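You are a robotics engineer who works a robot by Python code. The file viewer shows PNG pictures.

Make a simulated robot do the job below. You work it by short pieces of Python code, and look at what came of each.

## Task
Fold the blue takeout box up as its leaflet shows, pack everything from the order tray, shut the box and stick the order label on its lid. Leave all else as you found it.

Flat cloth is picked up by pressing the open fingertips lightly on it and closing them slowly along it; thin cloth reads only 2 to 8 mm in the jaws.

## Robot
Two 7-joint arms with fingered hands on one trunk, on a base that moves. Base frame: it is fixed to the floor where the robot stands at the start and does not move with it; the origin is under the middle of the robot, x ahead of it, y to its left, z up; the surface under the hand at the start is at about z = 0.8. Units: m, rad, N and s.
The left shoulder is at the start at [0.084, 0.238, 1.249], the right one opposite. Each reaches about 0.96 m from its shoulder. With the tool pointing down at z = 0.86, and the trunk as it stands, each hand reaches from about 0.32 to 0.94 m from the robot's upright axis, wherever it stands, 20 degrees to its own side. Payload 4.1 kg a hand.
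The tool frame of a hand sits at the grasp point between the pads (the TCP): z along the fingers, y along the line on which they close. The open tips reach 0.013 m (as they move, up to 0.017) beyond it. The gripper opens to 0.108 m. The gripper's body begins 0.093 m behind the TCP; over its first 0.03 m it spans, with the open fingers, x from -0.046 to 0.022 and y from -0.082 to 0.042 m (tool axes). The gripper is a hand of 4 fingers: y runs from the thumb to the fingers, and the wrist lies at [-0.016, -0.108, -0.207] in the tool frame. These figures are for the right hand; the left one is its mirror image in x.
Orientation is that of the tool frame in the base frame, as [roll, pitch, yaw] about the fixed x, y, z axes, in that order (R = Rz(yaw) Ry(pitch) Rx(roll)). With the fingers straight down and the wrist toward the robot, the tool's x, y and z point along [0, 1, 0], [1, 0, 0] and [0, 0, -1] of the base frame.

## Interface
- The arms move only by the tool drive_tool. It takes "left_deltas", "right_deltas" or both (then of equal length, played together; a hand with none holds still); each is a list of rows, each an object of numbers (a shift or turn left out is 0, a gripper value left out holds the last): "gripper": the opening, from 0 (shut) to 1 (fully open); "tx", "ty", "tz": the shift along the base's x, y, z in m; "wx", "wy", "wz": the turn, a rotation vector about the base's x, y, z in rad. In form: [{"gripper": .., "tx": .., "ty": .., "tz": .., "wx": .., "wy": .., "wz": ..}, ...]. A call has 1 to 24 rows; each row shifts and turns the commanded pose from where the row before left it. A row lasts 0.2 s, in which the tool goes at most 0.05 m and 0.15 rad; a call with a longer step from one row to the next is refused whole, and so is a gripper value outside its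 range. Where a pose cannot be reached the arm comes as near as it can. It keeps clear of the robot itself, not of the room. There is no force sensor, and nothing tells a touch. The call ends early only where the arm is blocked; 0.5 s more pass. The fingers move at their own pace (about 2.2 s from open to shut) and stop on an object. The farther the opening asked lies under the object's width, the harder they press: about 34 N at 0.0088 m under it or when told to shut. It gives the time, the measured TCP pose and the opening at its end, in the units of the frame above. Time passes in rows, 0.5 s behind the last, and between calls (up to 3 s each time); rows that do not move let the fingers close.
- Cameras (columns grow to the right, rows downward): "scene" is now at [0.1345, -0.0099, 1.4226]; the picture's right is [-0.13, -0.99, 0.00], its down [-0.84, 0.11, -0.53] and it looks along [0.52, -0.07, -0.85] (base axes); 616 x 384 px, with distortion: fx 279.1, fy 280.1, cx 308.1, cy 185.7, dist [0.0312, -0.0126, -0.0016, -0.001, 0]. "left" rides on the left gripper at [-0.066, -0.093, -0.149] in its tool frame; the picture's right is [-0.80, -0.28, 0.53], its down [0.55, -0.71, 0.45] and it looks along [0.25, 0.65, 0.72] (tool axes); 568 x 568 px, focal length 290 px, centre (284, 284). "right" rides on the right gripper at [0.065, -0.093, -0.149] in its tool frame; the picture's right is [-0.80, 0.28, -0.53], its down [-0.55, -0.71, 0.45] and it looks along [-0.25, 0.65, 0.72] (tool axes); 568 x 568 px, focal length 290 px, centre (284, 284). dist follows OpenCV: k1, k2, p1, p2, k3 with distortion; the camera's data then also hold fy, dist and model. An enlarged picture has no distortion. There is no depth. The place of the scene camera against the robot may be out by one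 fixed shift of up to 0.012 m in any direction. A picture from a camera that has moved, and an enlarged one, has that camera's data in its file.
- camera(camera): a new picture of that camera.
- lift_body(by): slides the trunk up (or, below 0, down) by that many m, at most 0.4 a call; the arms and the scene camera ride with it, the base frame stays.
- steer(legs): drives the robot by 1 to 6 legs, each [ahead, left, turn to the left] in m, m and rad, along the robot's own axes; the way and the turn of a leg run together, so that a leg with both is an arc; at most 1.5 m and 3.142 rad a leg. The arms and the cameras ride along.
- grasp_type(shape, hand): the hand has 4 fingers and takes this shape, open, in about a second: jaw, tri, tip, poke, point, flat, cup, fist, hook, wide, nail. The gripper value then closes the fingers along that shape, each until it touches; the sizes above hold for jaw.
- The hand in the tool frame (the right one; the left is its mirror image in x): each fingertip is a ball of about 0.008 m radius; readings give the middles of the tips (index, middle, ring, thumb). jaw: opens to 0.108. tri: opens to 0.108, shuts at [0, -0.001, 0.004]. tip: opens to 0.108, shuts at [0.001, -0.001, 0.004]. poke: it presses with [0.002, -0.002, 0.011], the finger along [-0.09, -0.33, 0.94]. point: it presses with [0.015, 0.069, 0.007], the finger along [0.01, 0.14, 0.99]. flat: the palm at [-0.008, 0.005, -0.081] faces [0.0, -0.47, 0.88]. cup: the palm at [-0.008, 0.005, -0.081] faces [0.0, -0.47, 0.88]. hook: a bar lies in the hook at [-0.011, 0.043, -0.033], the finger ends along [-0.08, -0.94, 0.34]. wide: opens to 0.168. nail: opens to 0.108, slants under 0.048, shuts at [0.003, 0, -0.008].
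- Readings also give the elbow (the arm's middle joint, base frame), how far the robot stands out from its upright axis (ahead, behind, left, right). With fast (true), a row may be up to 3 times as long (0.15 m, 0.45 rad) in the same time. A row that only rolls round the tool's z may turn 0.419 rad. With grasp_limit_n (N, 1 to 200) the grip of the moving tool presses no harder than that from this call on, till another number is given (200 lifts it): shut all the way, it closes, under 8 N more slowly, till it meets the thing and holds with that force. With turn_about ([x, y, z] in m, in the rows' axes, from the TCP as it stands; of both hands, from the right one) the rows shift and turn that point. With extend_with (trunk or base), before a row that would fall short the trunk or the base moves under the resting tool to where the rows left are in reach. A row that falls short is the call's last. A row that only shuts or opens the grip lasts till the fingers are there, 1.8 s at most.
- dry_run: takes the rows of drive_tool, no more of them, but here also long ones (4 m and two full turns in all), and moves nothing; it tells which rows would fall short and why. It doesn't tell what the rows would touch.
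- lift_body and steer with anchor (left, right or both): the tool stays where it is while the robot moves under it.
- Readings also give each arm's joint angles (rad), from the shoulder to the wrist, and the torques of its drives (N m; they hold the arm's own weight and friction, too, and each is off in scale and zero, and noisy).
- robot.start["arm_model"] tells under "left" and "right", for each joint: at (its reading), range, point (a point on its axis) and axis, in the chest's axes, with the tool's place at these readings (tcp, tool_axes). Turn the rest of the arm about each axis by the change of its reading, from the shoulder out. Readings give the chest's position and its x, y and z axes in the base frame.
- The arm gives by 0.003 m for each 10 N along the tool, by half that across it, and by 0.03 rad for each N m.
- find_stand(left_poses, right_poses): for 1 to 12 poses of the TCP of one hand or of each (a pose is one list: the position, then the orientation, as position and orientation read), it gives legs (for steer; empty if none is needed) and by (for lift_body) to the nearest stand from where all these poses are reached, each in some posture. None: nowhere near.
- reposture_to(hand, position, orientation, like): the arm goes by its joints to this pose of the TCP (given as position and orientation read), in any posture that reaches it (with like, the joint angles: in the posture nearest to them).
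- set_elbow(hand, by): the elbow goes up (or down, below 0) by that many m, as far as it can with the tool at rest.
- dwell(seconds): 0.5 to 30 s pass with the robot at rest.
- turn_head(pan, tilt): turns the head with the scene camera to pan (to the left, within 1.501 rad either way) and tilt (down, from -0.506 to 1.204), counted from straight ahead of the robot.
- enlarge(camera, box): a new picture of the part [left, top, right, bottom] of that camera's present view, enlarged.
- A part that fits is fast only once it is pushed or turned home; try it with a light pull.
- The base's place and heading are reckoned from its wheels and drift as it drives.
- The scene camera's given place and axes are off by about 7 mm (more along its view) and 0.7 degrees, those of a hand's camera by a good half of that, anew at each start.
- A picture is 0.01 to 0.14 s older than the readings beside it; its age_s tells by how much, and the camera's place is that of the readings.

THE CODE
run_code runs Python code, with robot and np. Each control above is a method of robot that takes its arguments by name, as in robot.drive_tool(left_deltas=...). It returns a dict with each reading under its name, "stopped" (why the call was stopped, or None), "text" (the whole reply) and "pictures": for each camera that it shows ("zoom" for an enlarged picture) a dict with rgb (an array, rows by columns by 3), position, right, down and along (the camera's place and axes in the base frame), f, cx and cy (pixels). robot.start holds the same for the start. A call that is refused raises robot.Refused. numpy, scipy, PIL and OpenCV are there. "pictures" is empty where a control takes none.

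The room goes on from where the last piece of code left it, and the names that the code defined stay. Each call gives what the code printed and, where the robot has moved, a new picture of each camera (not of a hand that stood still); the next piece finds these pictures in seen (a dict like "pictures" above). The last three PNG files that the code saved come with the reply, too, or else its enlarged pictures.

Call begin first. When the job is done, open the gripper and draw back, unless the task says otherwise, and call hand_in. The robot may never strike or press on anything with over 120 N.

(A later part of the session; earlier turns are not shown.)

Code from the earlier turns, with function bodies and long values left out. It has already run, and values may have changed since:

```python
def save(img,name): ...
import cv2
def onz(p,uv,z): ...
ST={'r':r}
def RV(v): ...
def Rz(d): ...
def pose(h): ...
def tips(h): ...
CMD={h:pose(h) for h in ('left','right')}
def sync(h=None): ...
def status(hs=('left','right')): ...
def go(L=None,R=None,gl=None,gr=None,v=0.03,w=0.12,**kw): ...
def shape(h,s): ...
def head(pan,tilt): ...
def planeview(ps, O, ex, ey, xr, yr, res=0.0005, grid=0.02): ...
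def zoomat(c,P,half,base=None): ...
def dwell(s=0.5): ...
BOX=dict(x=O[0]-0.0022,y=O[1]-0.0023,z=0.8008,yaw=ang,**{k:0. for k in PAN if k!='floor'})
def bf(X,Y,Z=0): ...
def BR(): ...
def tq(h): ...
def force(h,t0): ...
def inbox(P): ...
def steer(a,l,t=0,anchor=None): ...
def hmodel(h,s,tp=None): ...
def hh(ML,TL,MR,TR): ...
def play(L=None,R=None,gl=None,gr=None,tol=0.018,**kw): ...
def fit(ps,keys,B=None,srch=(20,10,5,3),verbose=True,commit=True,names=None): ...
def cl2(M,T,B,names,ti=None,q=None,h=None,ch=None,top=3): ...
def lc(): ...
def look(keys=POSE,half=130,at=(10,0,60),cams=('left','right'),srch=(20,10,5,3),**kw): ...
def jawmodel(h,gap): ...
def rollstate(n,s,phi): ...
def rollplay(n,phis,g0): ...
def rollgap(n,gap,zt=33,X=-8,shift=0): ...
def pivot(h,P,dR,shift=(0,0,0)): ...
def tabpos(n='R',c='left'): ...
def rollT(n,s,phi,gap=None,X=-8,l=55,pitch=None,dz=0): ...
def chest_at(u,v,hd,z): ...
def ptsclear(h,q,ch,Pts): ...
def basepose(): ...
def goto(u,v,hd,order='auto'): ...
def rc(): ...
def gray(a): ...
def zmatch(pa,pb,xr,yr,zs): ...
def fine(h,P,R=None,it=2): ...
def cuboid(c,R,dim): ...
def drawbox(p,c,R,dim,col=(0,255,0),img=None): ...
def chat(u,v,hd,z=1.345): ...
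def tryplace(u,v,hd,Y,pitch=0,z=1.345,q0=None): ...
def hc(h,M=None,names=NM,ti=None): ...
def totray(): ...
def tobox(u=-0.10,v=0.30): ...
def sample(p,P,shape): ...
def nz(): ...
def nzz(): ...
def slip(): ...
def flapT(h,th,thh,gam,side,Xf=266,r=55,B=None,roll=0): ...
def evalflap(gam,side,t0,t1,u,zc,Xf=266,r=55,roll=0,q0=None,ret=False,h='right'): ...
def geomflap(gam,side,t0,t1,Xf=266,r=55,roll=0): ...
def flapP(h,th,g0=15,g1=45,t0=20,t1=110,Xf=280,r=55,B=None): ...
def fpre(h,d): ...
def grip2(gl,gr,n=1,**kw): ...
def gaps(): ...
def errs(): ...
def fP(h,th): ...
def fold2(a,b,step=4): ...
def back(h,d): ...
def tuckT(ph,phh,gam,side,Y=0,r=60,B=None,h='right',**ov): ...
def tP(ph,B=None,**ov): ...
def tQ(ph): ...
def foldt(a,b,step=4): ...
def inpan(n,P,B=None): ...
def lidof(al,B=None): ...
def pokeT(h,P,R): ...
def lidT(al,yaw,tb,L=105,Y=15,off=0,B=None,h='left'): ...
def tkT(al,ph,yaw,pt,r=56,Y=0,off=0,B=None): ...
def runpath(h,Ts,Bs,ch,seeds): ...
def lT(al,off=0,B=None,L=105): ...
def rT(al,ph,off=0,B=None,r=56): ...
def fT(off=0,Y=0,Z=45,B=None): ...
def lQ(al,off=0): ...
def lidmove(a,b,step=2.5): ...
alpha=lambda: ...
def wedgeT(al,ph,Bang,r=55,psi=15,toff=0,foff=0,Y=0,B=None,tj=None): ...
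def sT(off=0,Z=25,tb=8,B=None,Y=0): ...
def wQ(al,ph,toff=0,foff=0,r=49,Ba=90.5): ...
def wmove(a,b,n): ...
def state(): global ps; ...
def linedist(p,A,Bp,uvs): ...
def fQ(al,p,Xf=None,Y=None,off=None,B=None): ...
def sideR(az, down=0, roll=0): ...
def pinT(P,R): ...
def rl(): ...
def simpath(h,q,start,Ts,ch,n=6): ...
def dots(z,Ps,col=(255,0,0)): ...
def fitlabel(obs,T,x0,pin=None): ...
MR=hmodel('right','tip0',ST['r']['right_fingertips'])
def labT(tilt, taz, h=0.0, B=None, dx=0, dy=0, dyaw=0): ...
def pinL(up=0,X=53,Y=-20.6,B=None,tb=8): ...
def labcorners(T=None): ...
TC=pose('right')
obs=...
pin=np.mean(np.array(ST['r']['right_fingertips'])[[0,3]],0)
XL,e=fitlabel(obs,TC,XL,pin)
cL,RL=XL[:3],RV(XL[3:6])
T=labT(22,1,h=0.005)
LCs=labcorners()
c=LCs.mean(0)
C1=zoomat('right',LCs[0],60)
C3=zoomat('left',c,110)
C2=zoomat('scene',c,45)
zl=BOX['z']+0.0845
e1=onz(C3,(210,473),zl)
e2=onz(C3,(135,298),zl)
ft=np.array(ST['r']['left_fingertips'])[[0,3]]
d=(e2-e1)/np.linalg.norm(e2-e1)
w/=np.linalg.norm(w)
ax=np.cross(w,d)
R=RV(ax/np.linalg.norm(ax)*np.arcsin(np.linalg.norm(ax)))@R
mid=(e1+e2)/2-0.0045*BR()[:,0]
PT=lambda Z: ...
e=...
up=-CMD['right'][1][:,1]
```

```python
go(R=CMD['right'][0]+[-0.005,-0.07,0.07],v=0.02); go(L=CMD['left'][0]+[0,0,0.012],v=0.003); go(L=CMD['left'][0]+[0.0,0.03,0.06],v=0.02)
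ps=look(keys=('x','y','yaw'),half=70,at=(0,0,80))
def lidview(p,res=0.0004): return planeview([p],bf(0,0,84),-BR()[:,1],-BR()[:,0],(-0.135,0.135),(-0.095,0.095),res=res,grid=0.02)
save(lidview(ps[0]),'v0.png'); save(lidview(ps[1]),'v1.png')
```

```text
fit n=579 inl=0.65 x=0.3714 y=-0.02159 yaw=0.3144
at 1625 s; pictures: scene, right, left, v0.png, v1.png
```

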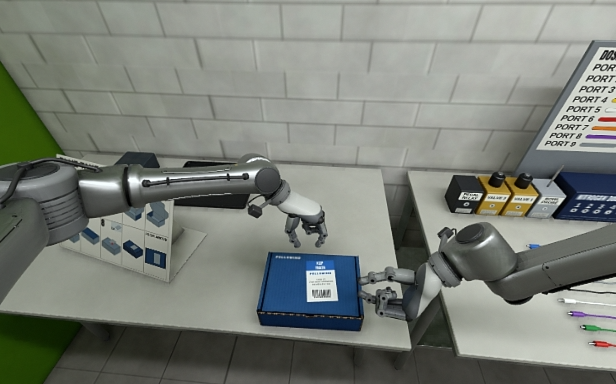

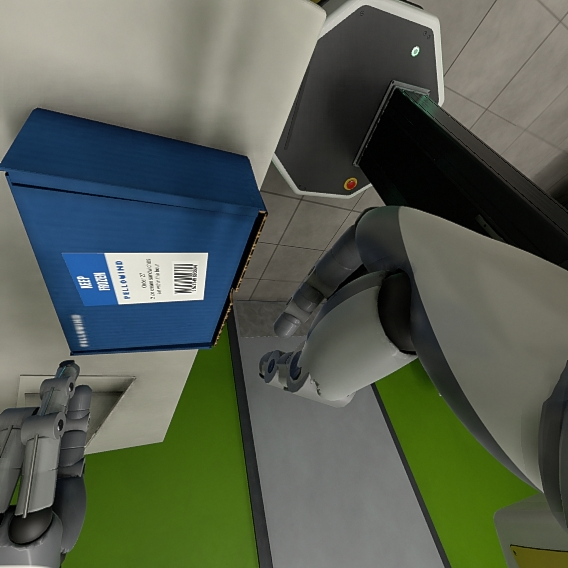

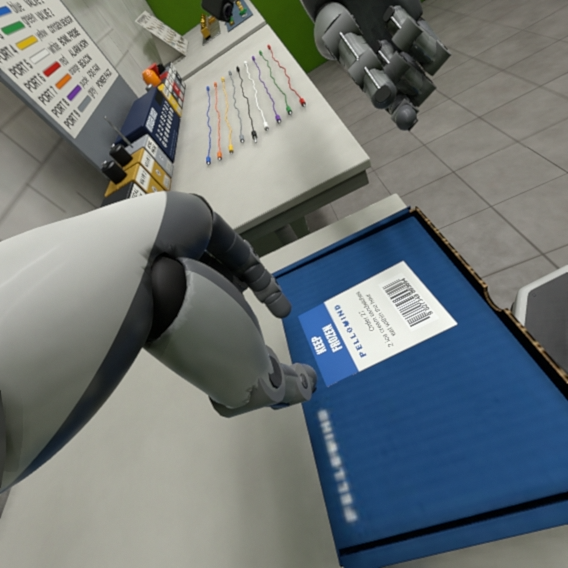

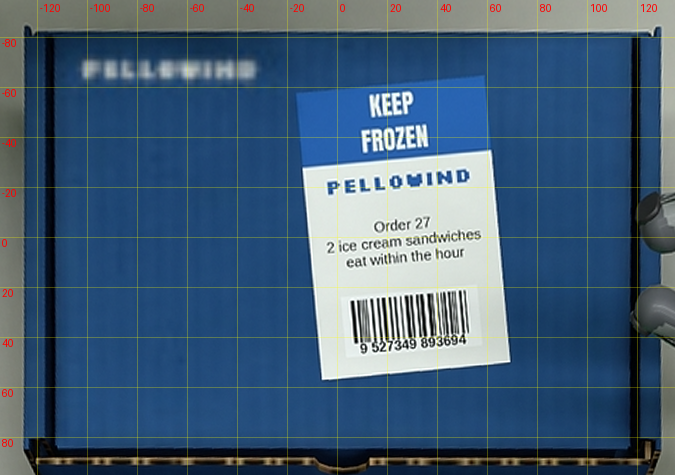

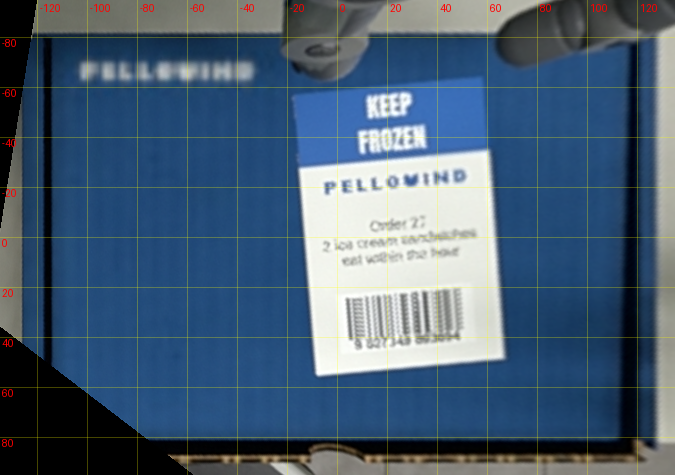

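```python
def labelpose(p=None):
    p=p or zoomat('scene',bf(0,0,80),70)
    im=planeview([p],bf(0,0,84),-BR()[:,1],-BR()[:,0],(-0.145,0.145),(-0.105,0.105),res=0.0004,grid=0).astype(int)
    m=((im.min(2)>150)&(im[...,2]-im[...,0]<30)).astype(np.uint8); m[:60]=0; m[-55:]=0; m[:,:120]=0; m[:,-100:]=0
    m=cv2.morphologyEx(m,cv2.MORPH_CLOSE,np.ones((9,9))); cs,_=cv2.findContours(m,cv2.RETR_EXTERNAL,cv2.CHAIN_APPROX_NONE); cnt=max(cs,key=cv2.contourArea)
    (cx,cy),(w,h),a=cv2.minAreaRect(cnt); a=(a+45)%90-45; w,h=min(w,h)*0.4,max(w,h)*0.4
    X=105-cy*0.4; Y=145-cx*0.4; th=-a; d=57-h/2
    return dict(X=round(X+d*np.cos(np.radians(th)),1),Y=round(Y+d*np.sin(np.radians(th)),1),rot=round(th,1),w=round(w,1),h=round(h,1)),im.astype(np.uint8)
def lidfit():
    dwell(); p=zoomat('scene',bf(0,0,60),70); fit([p],('x','y','yaw'),srch=(15,10,5,3)); return p
p=lidfit(); lp0,im=labelpose(p); print(lp0); B0=dict(BOX)
ft=np.array(ST['r']['left_fingertips'])[[0,3]]; RLp=CMD['left'][1]
def LT(X,Y,Z,rot=0): 
    R=Rz(rot)@RLp; return (bf(X,Y,Z)-R@ft.mean(0),R)
go(L=LT(-5,-25,125,3),v=0.02); go(L=LT(-5,-25,100,3),v=0.008); print(fine('left',LT(-5,-25,100,3)[0]))
for i in range(9):
    go(L=CMD['left'][0]+[0,0,-0.0008]); e=pose('left')[0]-CMD['left'][0]; print(np.round(e*1000,1),np.round([inbox(t) for t in tips('left')[[0,3]]],1).tolist())
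    if e[2]>0.0009 and inbox(tips('left')[0])[2]<98.5: break
dwell(); save(zoomat('right',bf(0,-20,84),90)['rgb'],'C1.png')
```

```text
fit n=232 inl=0.98 x=0.3717 y=-0.02194 yaw=0.2861
{'X': np.float64(3.2), 'Y': np.float64(-25.8), 'rot': 5.3, 'w': 75.7, 'h': 84.9}
[ 0.1 -0.  -1.4]
[-0.5 -0.1  0.3] [[-3.4, -51.2, 98.9], [-6.5, 1.2, 98.7]]
[-0.6 -1.1  0.1] [[-3.5, -52.2, 97.9], [-6.6, 0.2, 97.7]]
[ 0.7 -0.1  0.7] [[-2.2, -51.2, 97.7], [-5.3, 1.2, 97.5]]
[ 0.7 -0.1  1.5] [[-2.2, -51.2, 97.7], [-5.3, 1.2, 97.5]]
at 1631 s; pictures: scene, left, C1.png
```

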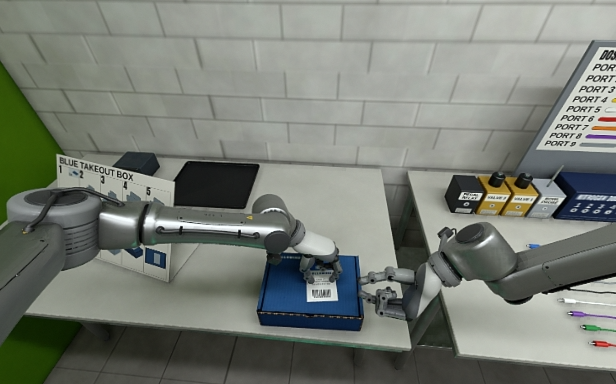

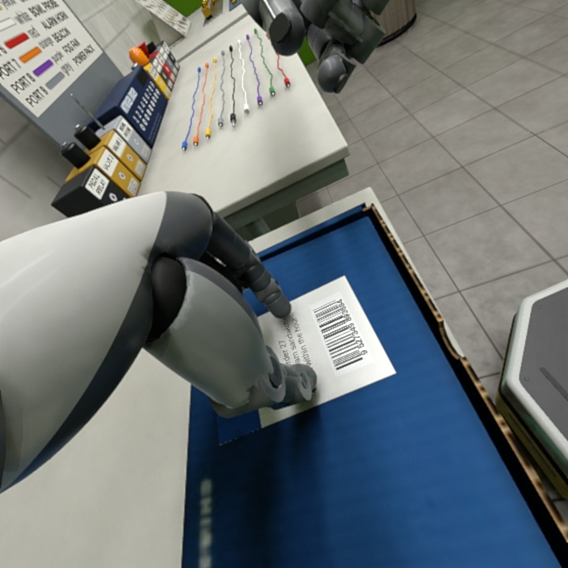

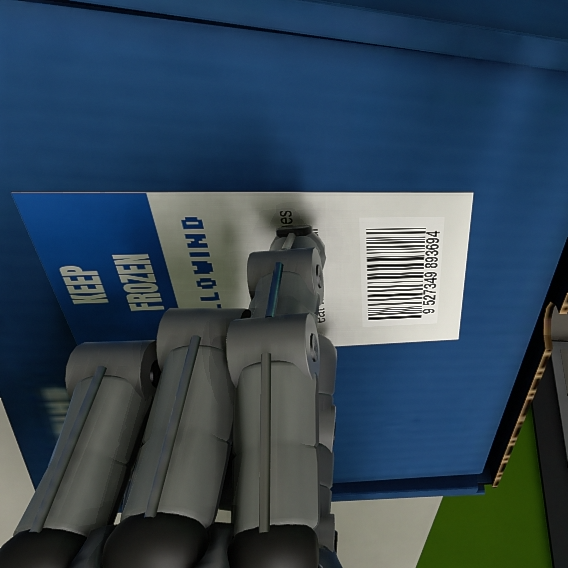

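```python
Pm=bf(3.2,-25.8,84); sh=BR()@np.array([-0.003,0.005,0.0005])
go(L=pivot('left',Pm,Rz(-5.3),sh),v=0.002,w=0.02); dwell(); print(errs())
go(L=CMD['left'][0]+[0,0,0.012],v=0.003); go(L=CMD['left'][0]+[0.06,0.03,0.06],v=0.02)
p=lidfit(); lp1,im=labelpose(p); print(lp1); save(lidview(p),'v0.png')
```

```text
[[-0.5, -0.8, -0.0], [0.4, -1.8, -0.6]]
fit n=229 inl=0.97 x=0.3717 y=-0.02197 yaw=0.2744
{'X': np.float64(3.3), 'Y': np.float64(-25.8), 'rot': 5.3, 'w': 75.7, 'h': 84.8}
at 1636 s; pictures: scene, left, v0.png
```

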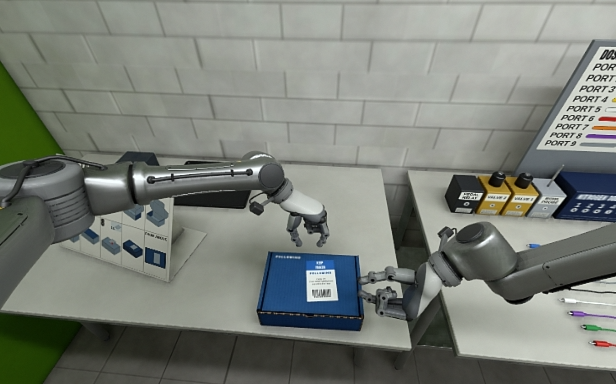

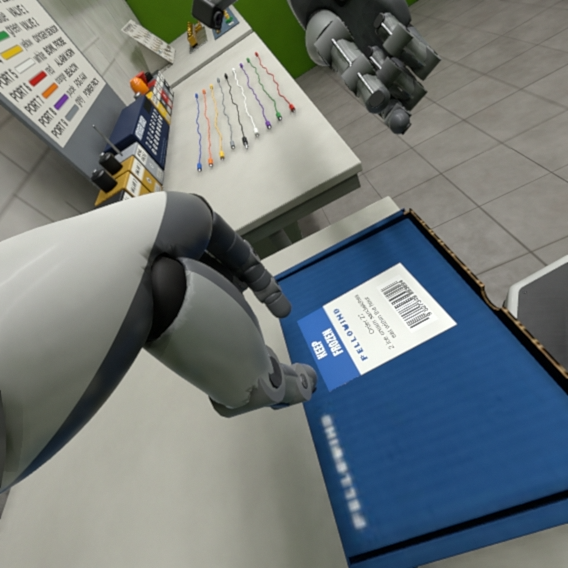

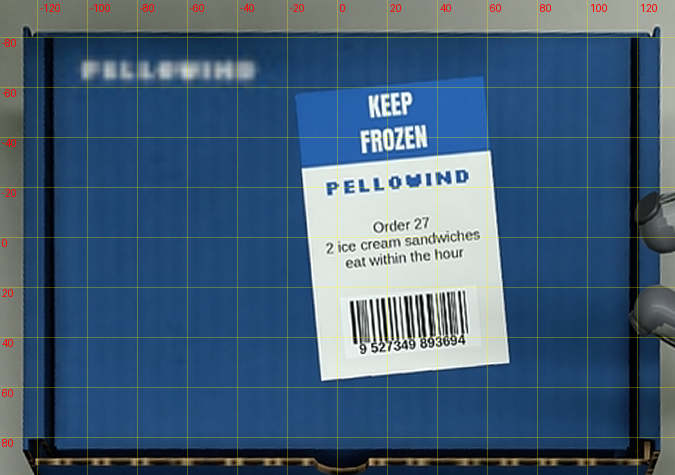

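```python
def presslabel(X,over=0.0045):
    Y=-25.8+np.tan(np.radians(5.3))*(X-3.2); T=LT(X,Y,101,5)
    go(L=(T[0]+[0,0,0.012],T[1]),v=0.02); go(L=T,v=0.006); fine('left',T[0]); go(L=CMD['left'][0]+[0,0,-0.003],v=0.002); t0=tq('left')
    for i in range(10):
        go(L=CMD['left'][0]+[0,0,-0.0012]); e=pose('left')[0]-CMD['left'][0]
        if e[2]>over: break
    dwell(1.5); print(X,np.round((pose('left')[0]-CMD['left'][0])*1000,1),'F',np.round(force('left',t0),1),np.round([inbox(t) for t in tips('left')[[0,3]]],1).tolist())
    go(L=CMD['left'][0]+[0,0,0.02],v=0.005)
for X in (3,-42,48,-18,26): presslabel(X)
go(L=(bf(70,30,170),RLp),v=0.02)
p=lidfit(); lp2,im=labelpose(p); print(lp2); save(lidview(p),'v0.png'); save(zoomat('right',bf(0,-25,84),90)['rgb'],'C1.png')
```

```text
3 [ 0.2 -0.4  6.6] F [  2.4  -1.4 -10.9] [[4.9, -51.8, 94.6], [-0.7, -0.9, 93.8]]
-42 [ 0.1 -0.3  4.5] F [ 1.2 -0.3 -9.1] [[-40.2, -55.1, 91.5], [-45.5, -3.7, 91.5]]
48 [0.9 0.2 5.6] F [  1.2  -2.1 -10.7] [[51.1, -46.8, 95.3], [46.1, 4.3, 95.2]]
-18 [ 1.7 -0.8  5.4] F [  0.8  -1.  -10.4] [[-13.9, -54.7, 92.5], [-18.8, -3.6, 92.4]]
26 [ 0.7 -0.8  5. ] F [  4.   -1.5 -11.2] [[29.3, -50.2, 93.9], [24.3, 0.9, 93.8]]
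fit n=230 inl=0.97 x=0.372 y=-0.02194 yaw=0.3644
{'X': np.float64(3.3), 'Y': np.float64(-25.8), 'rot': 5.2, 'w': 75.7, 'h': 84.9}
at 1688 s; pictures: scene, left, v0.png, C1.png
```

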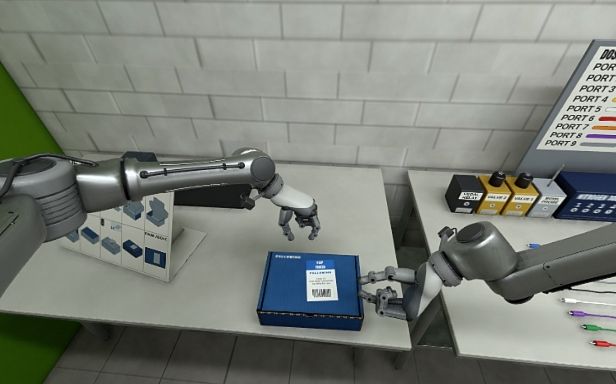

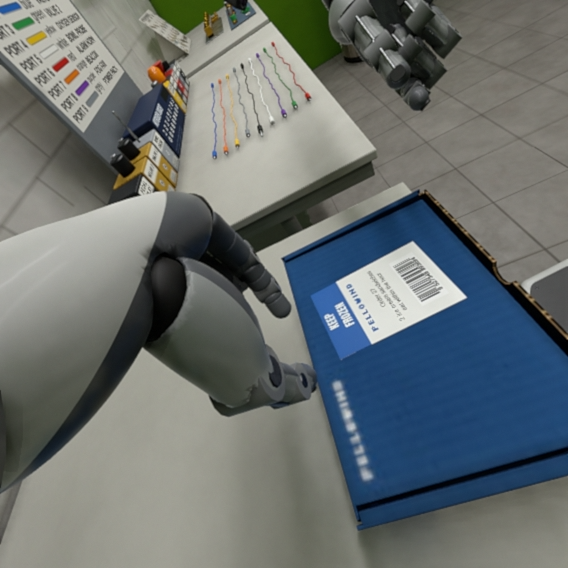

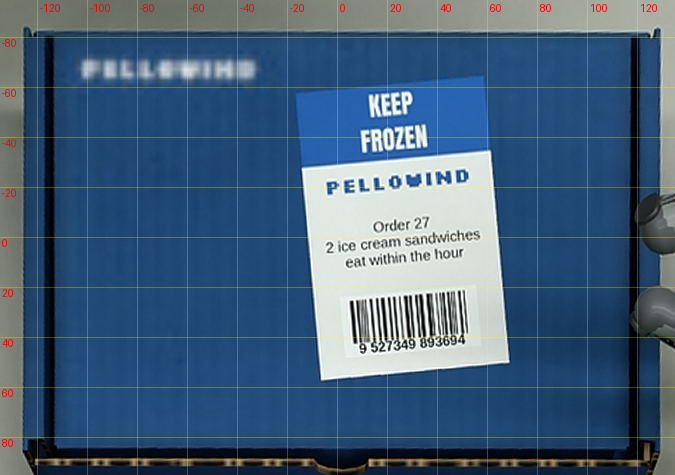

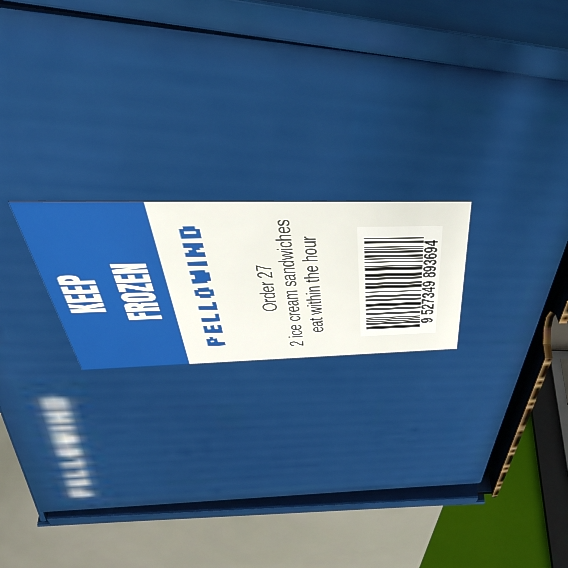

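```python
go(L=CMD['left'][0]+[0,0.04,0.22],R=CMD['right'][0]+[0.03,-0.10,0.16]); lc()
steer(-0.22,0.0); dwell(); sync()
shape('left','jaw'); shape('right','jaw'); grip2(1,1,2); head(0.1,0.6); dwell(10)
p=lidfit(); lp3,im=labelpose(p); print(lp3); status()
save(zoomat('scene',bf(0,0,50),55)['rgb'],'f1.png'); save(zoomat('scene',np.array([0.7,0.45,0.85]),110)['rgb'],'f2.png')
```

```text
leaf 0.315
base [-0.3808 -0.0745] 0.108
fit n=318 inl=0.97 x=0.3709 y=-0.02088 yaw=0.2978
{'X': np.float64(2.6), 'Y': np.float64(-25.8), 'rot': 5.5, 'w': 75.8, 'h': 85.5}
left p [0.2215 0.0267 1.1904] err [ 0.5  1.5 -3.3] rot [0. 0. 0.] gap 0.1037 elb [0.   0.38 1.4 ] q [1.492, 0.867, -1.211, 1.698, 2.103, -1.077, -0.501]
right p [ 0.1027 -0.2573  1.162 ] err [1.9 0.4 0. ] rot [0.  0.1 0.1] gap 0.1046 elb [-0.12 -0.63  1.46] q [1.62, 1.653, -2.159, 2.054, -0.419, 0.819, -1.197]
at 1708 s; pictures: scene, right, left, f1.png, f2.png
```

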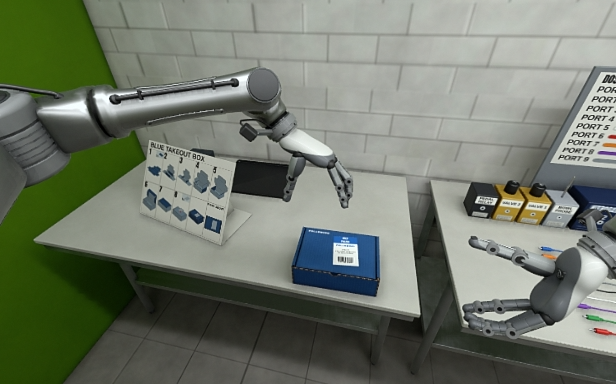

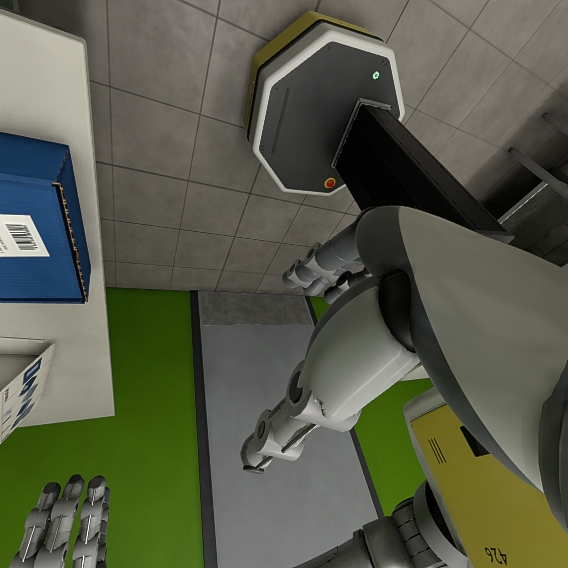

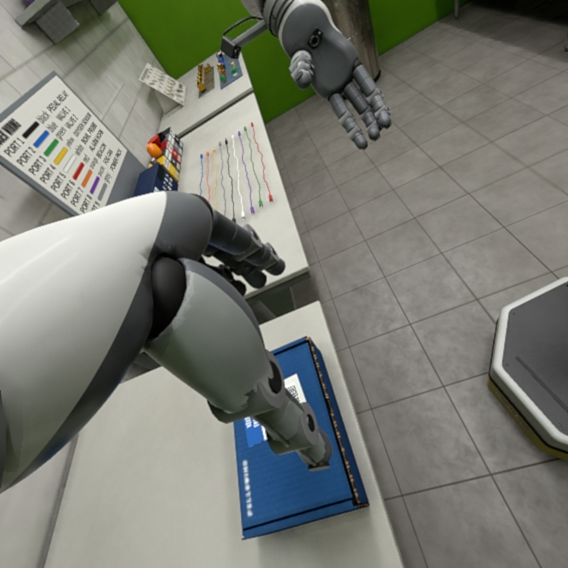

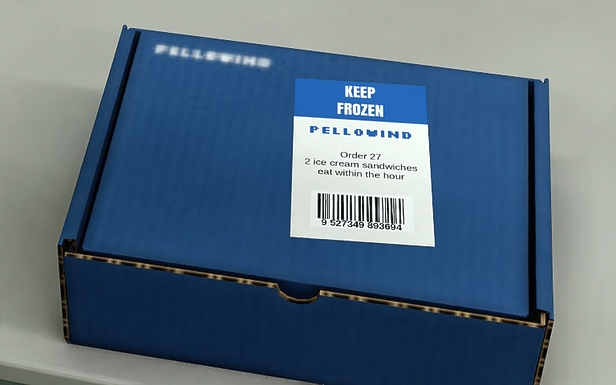

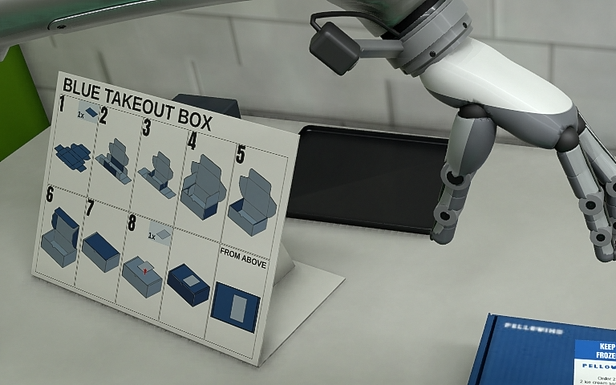

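Request:
hand_in()

```text
Handed in.
```

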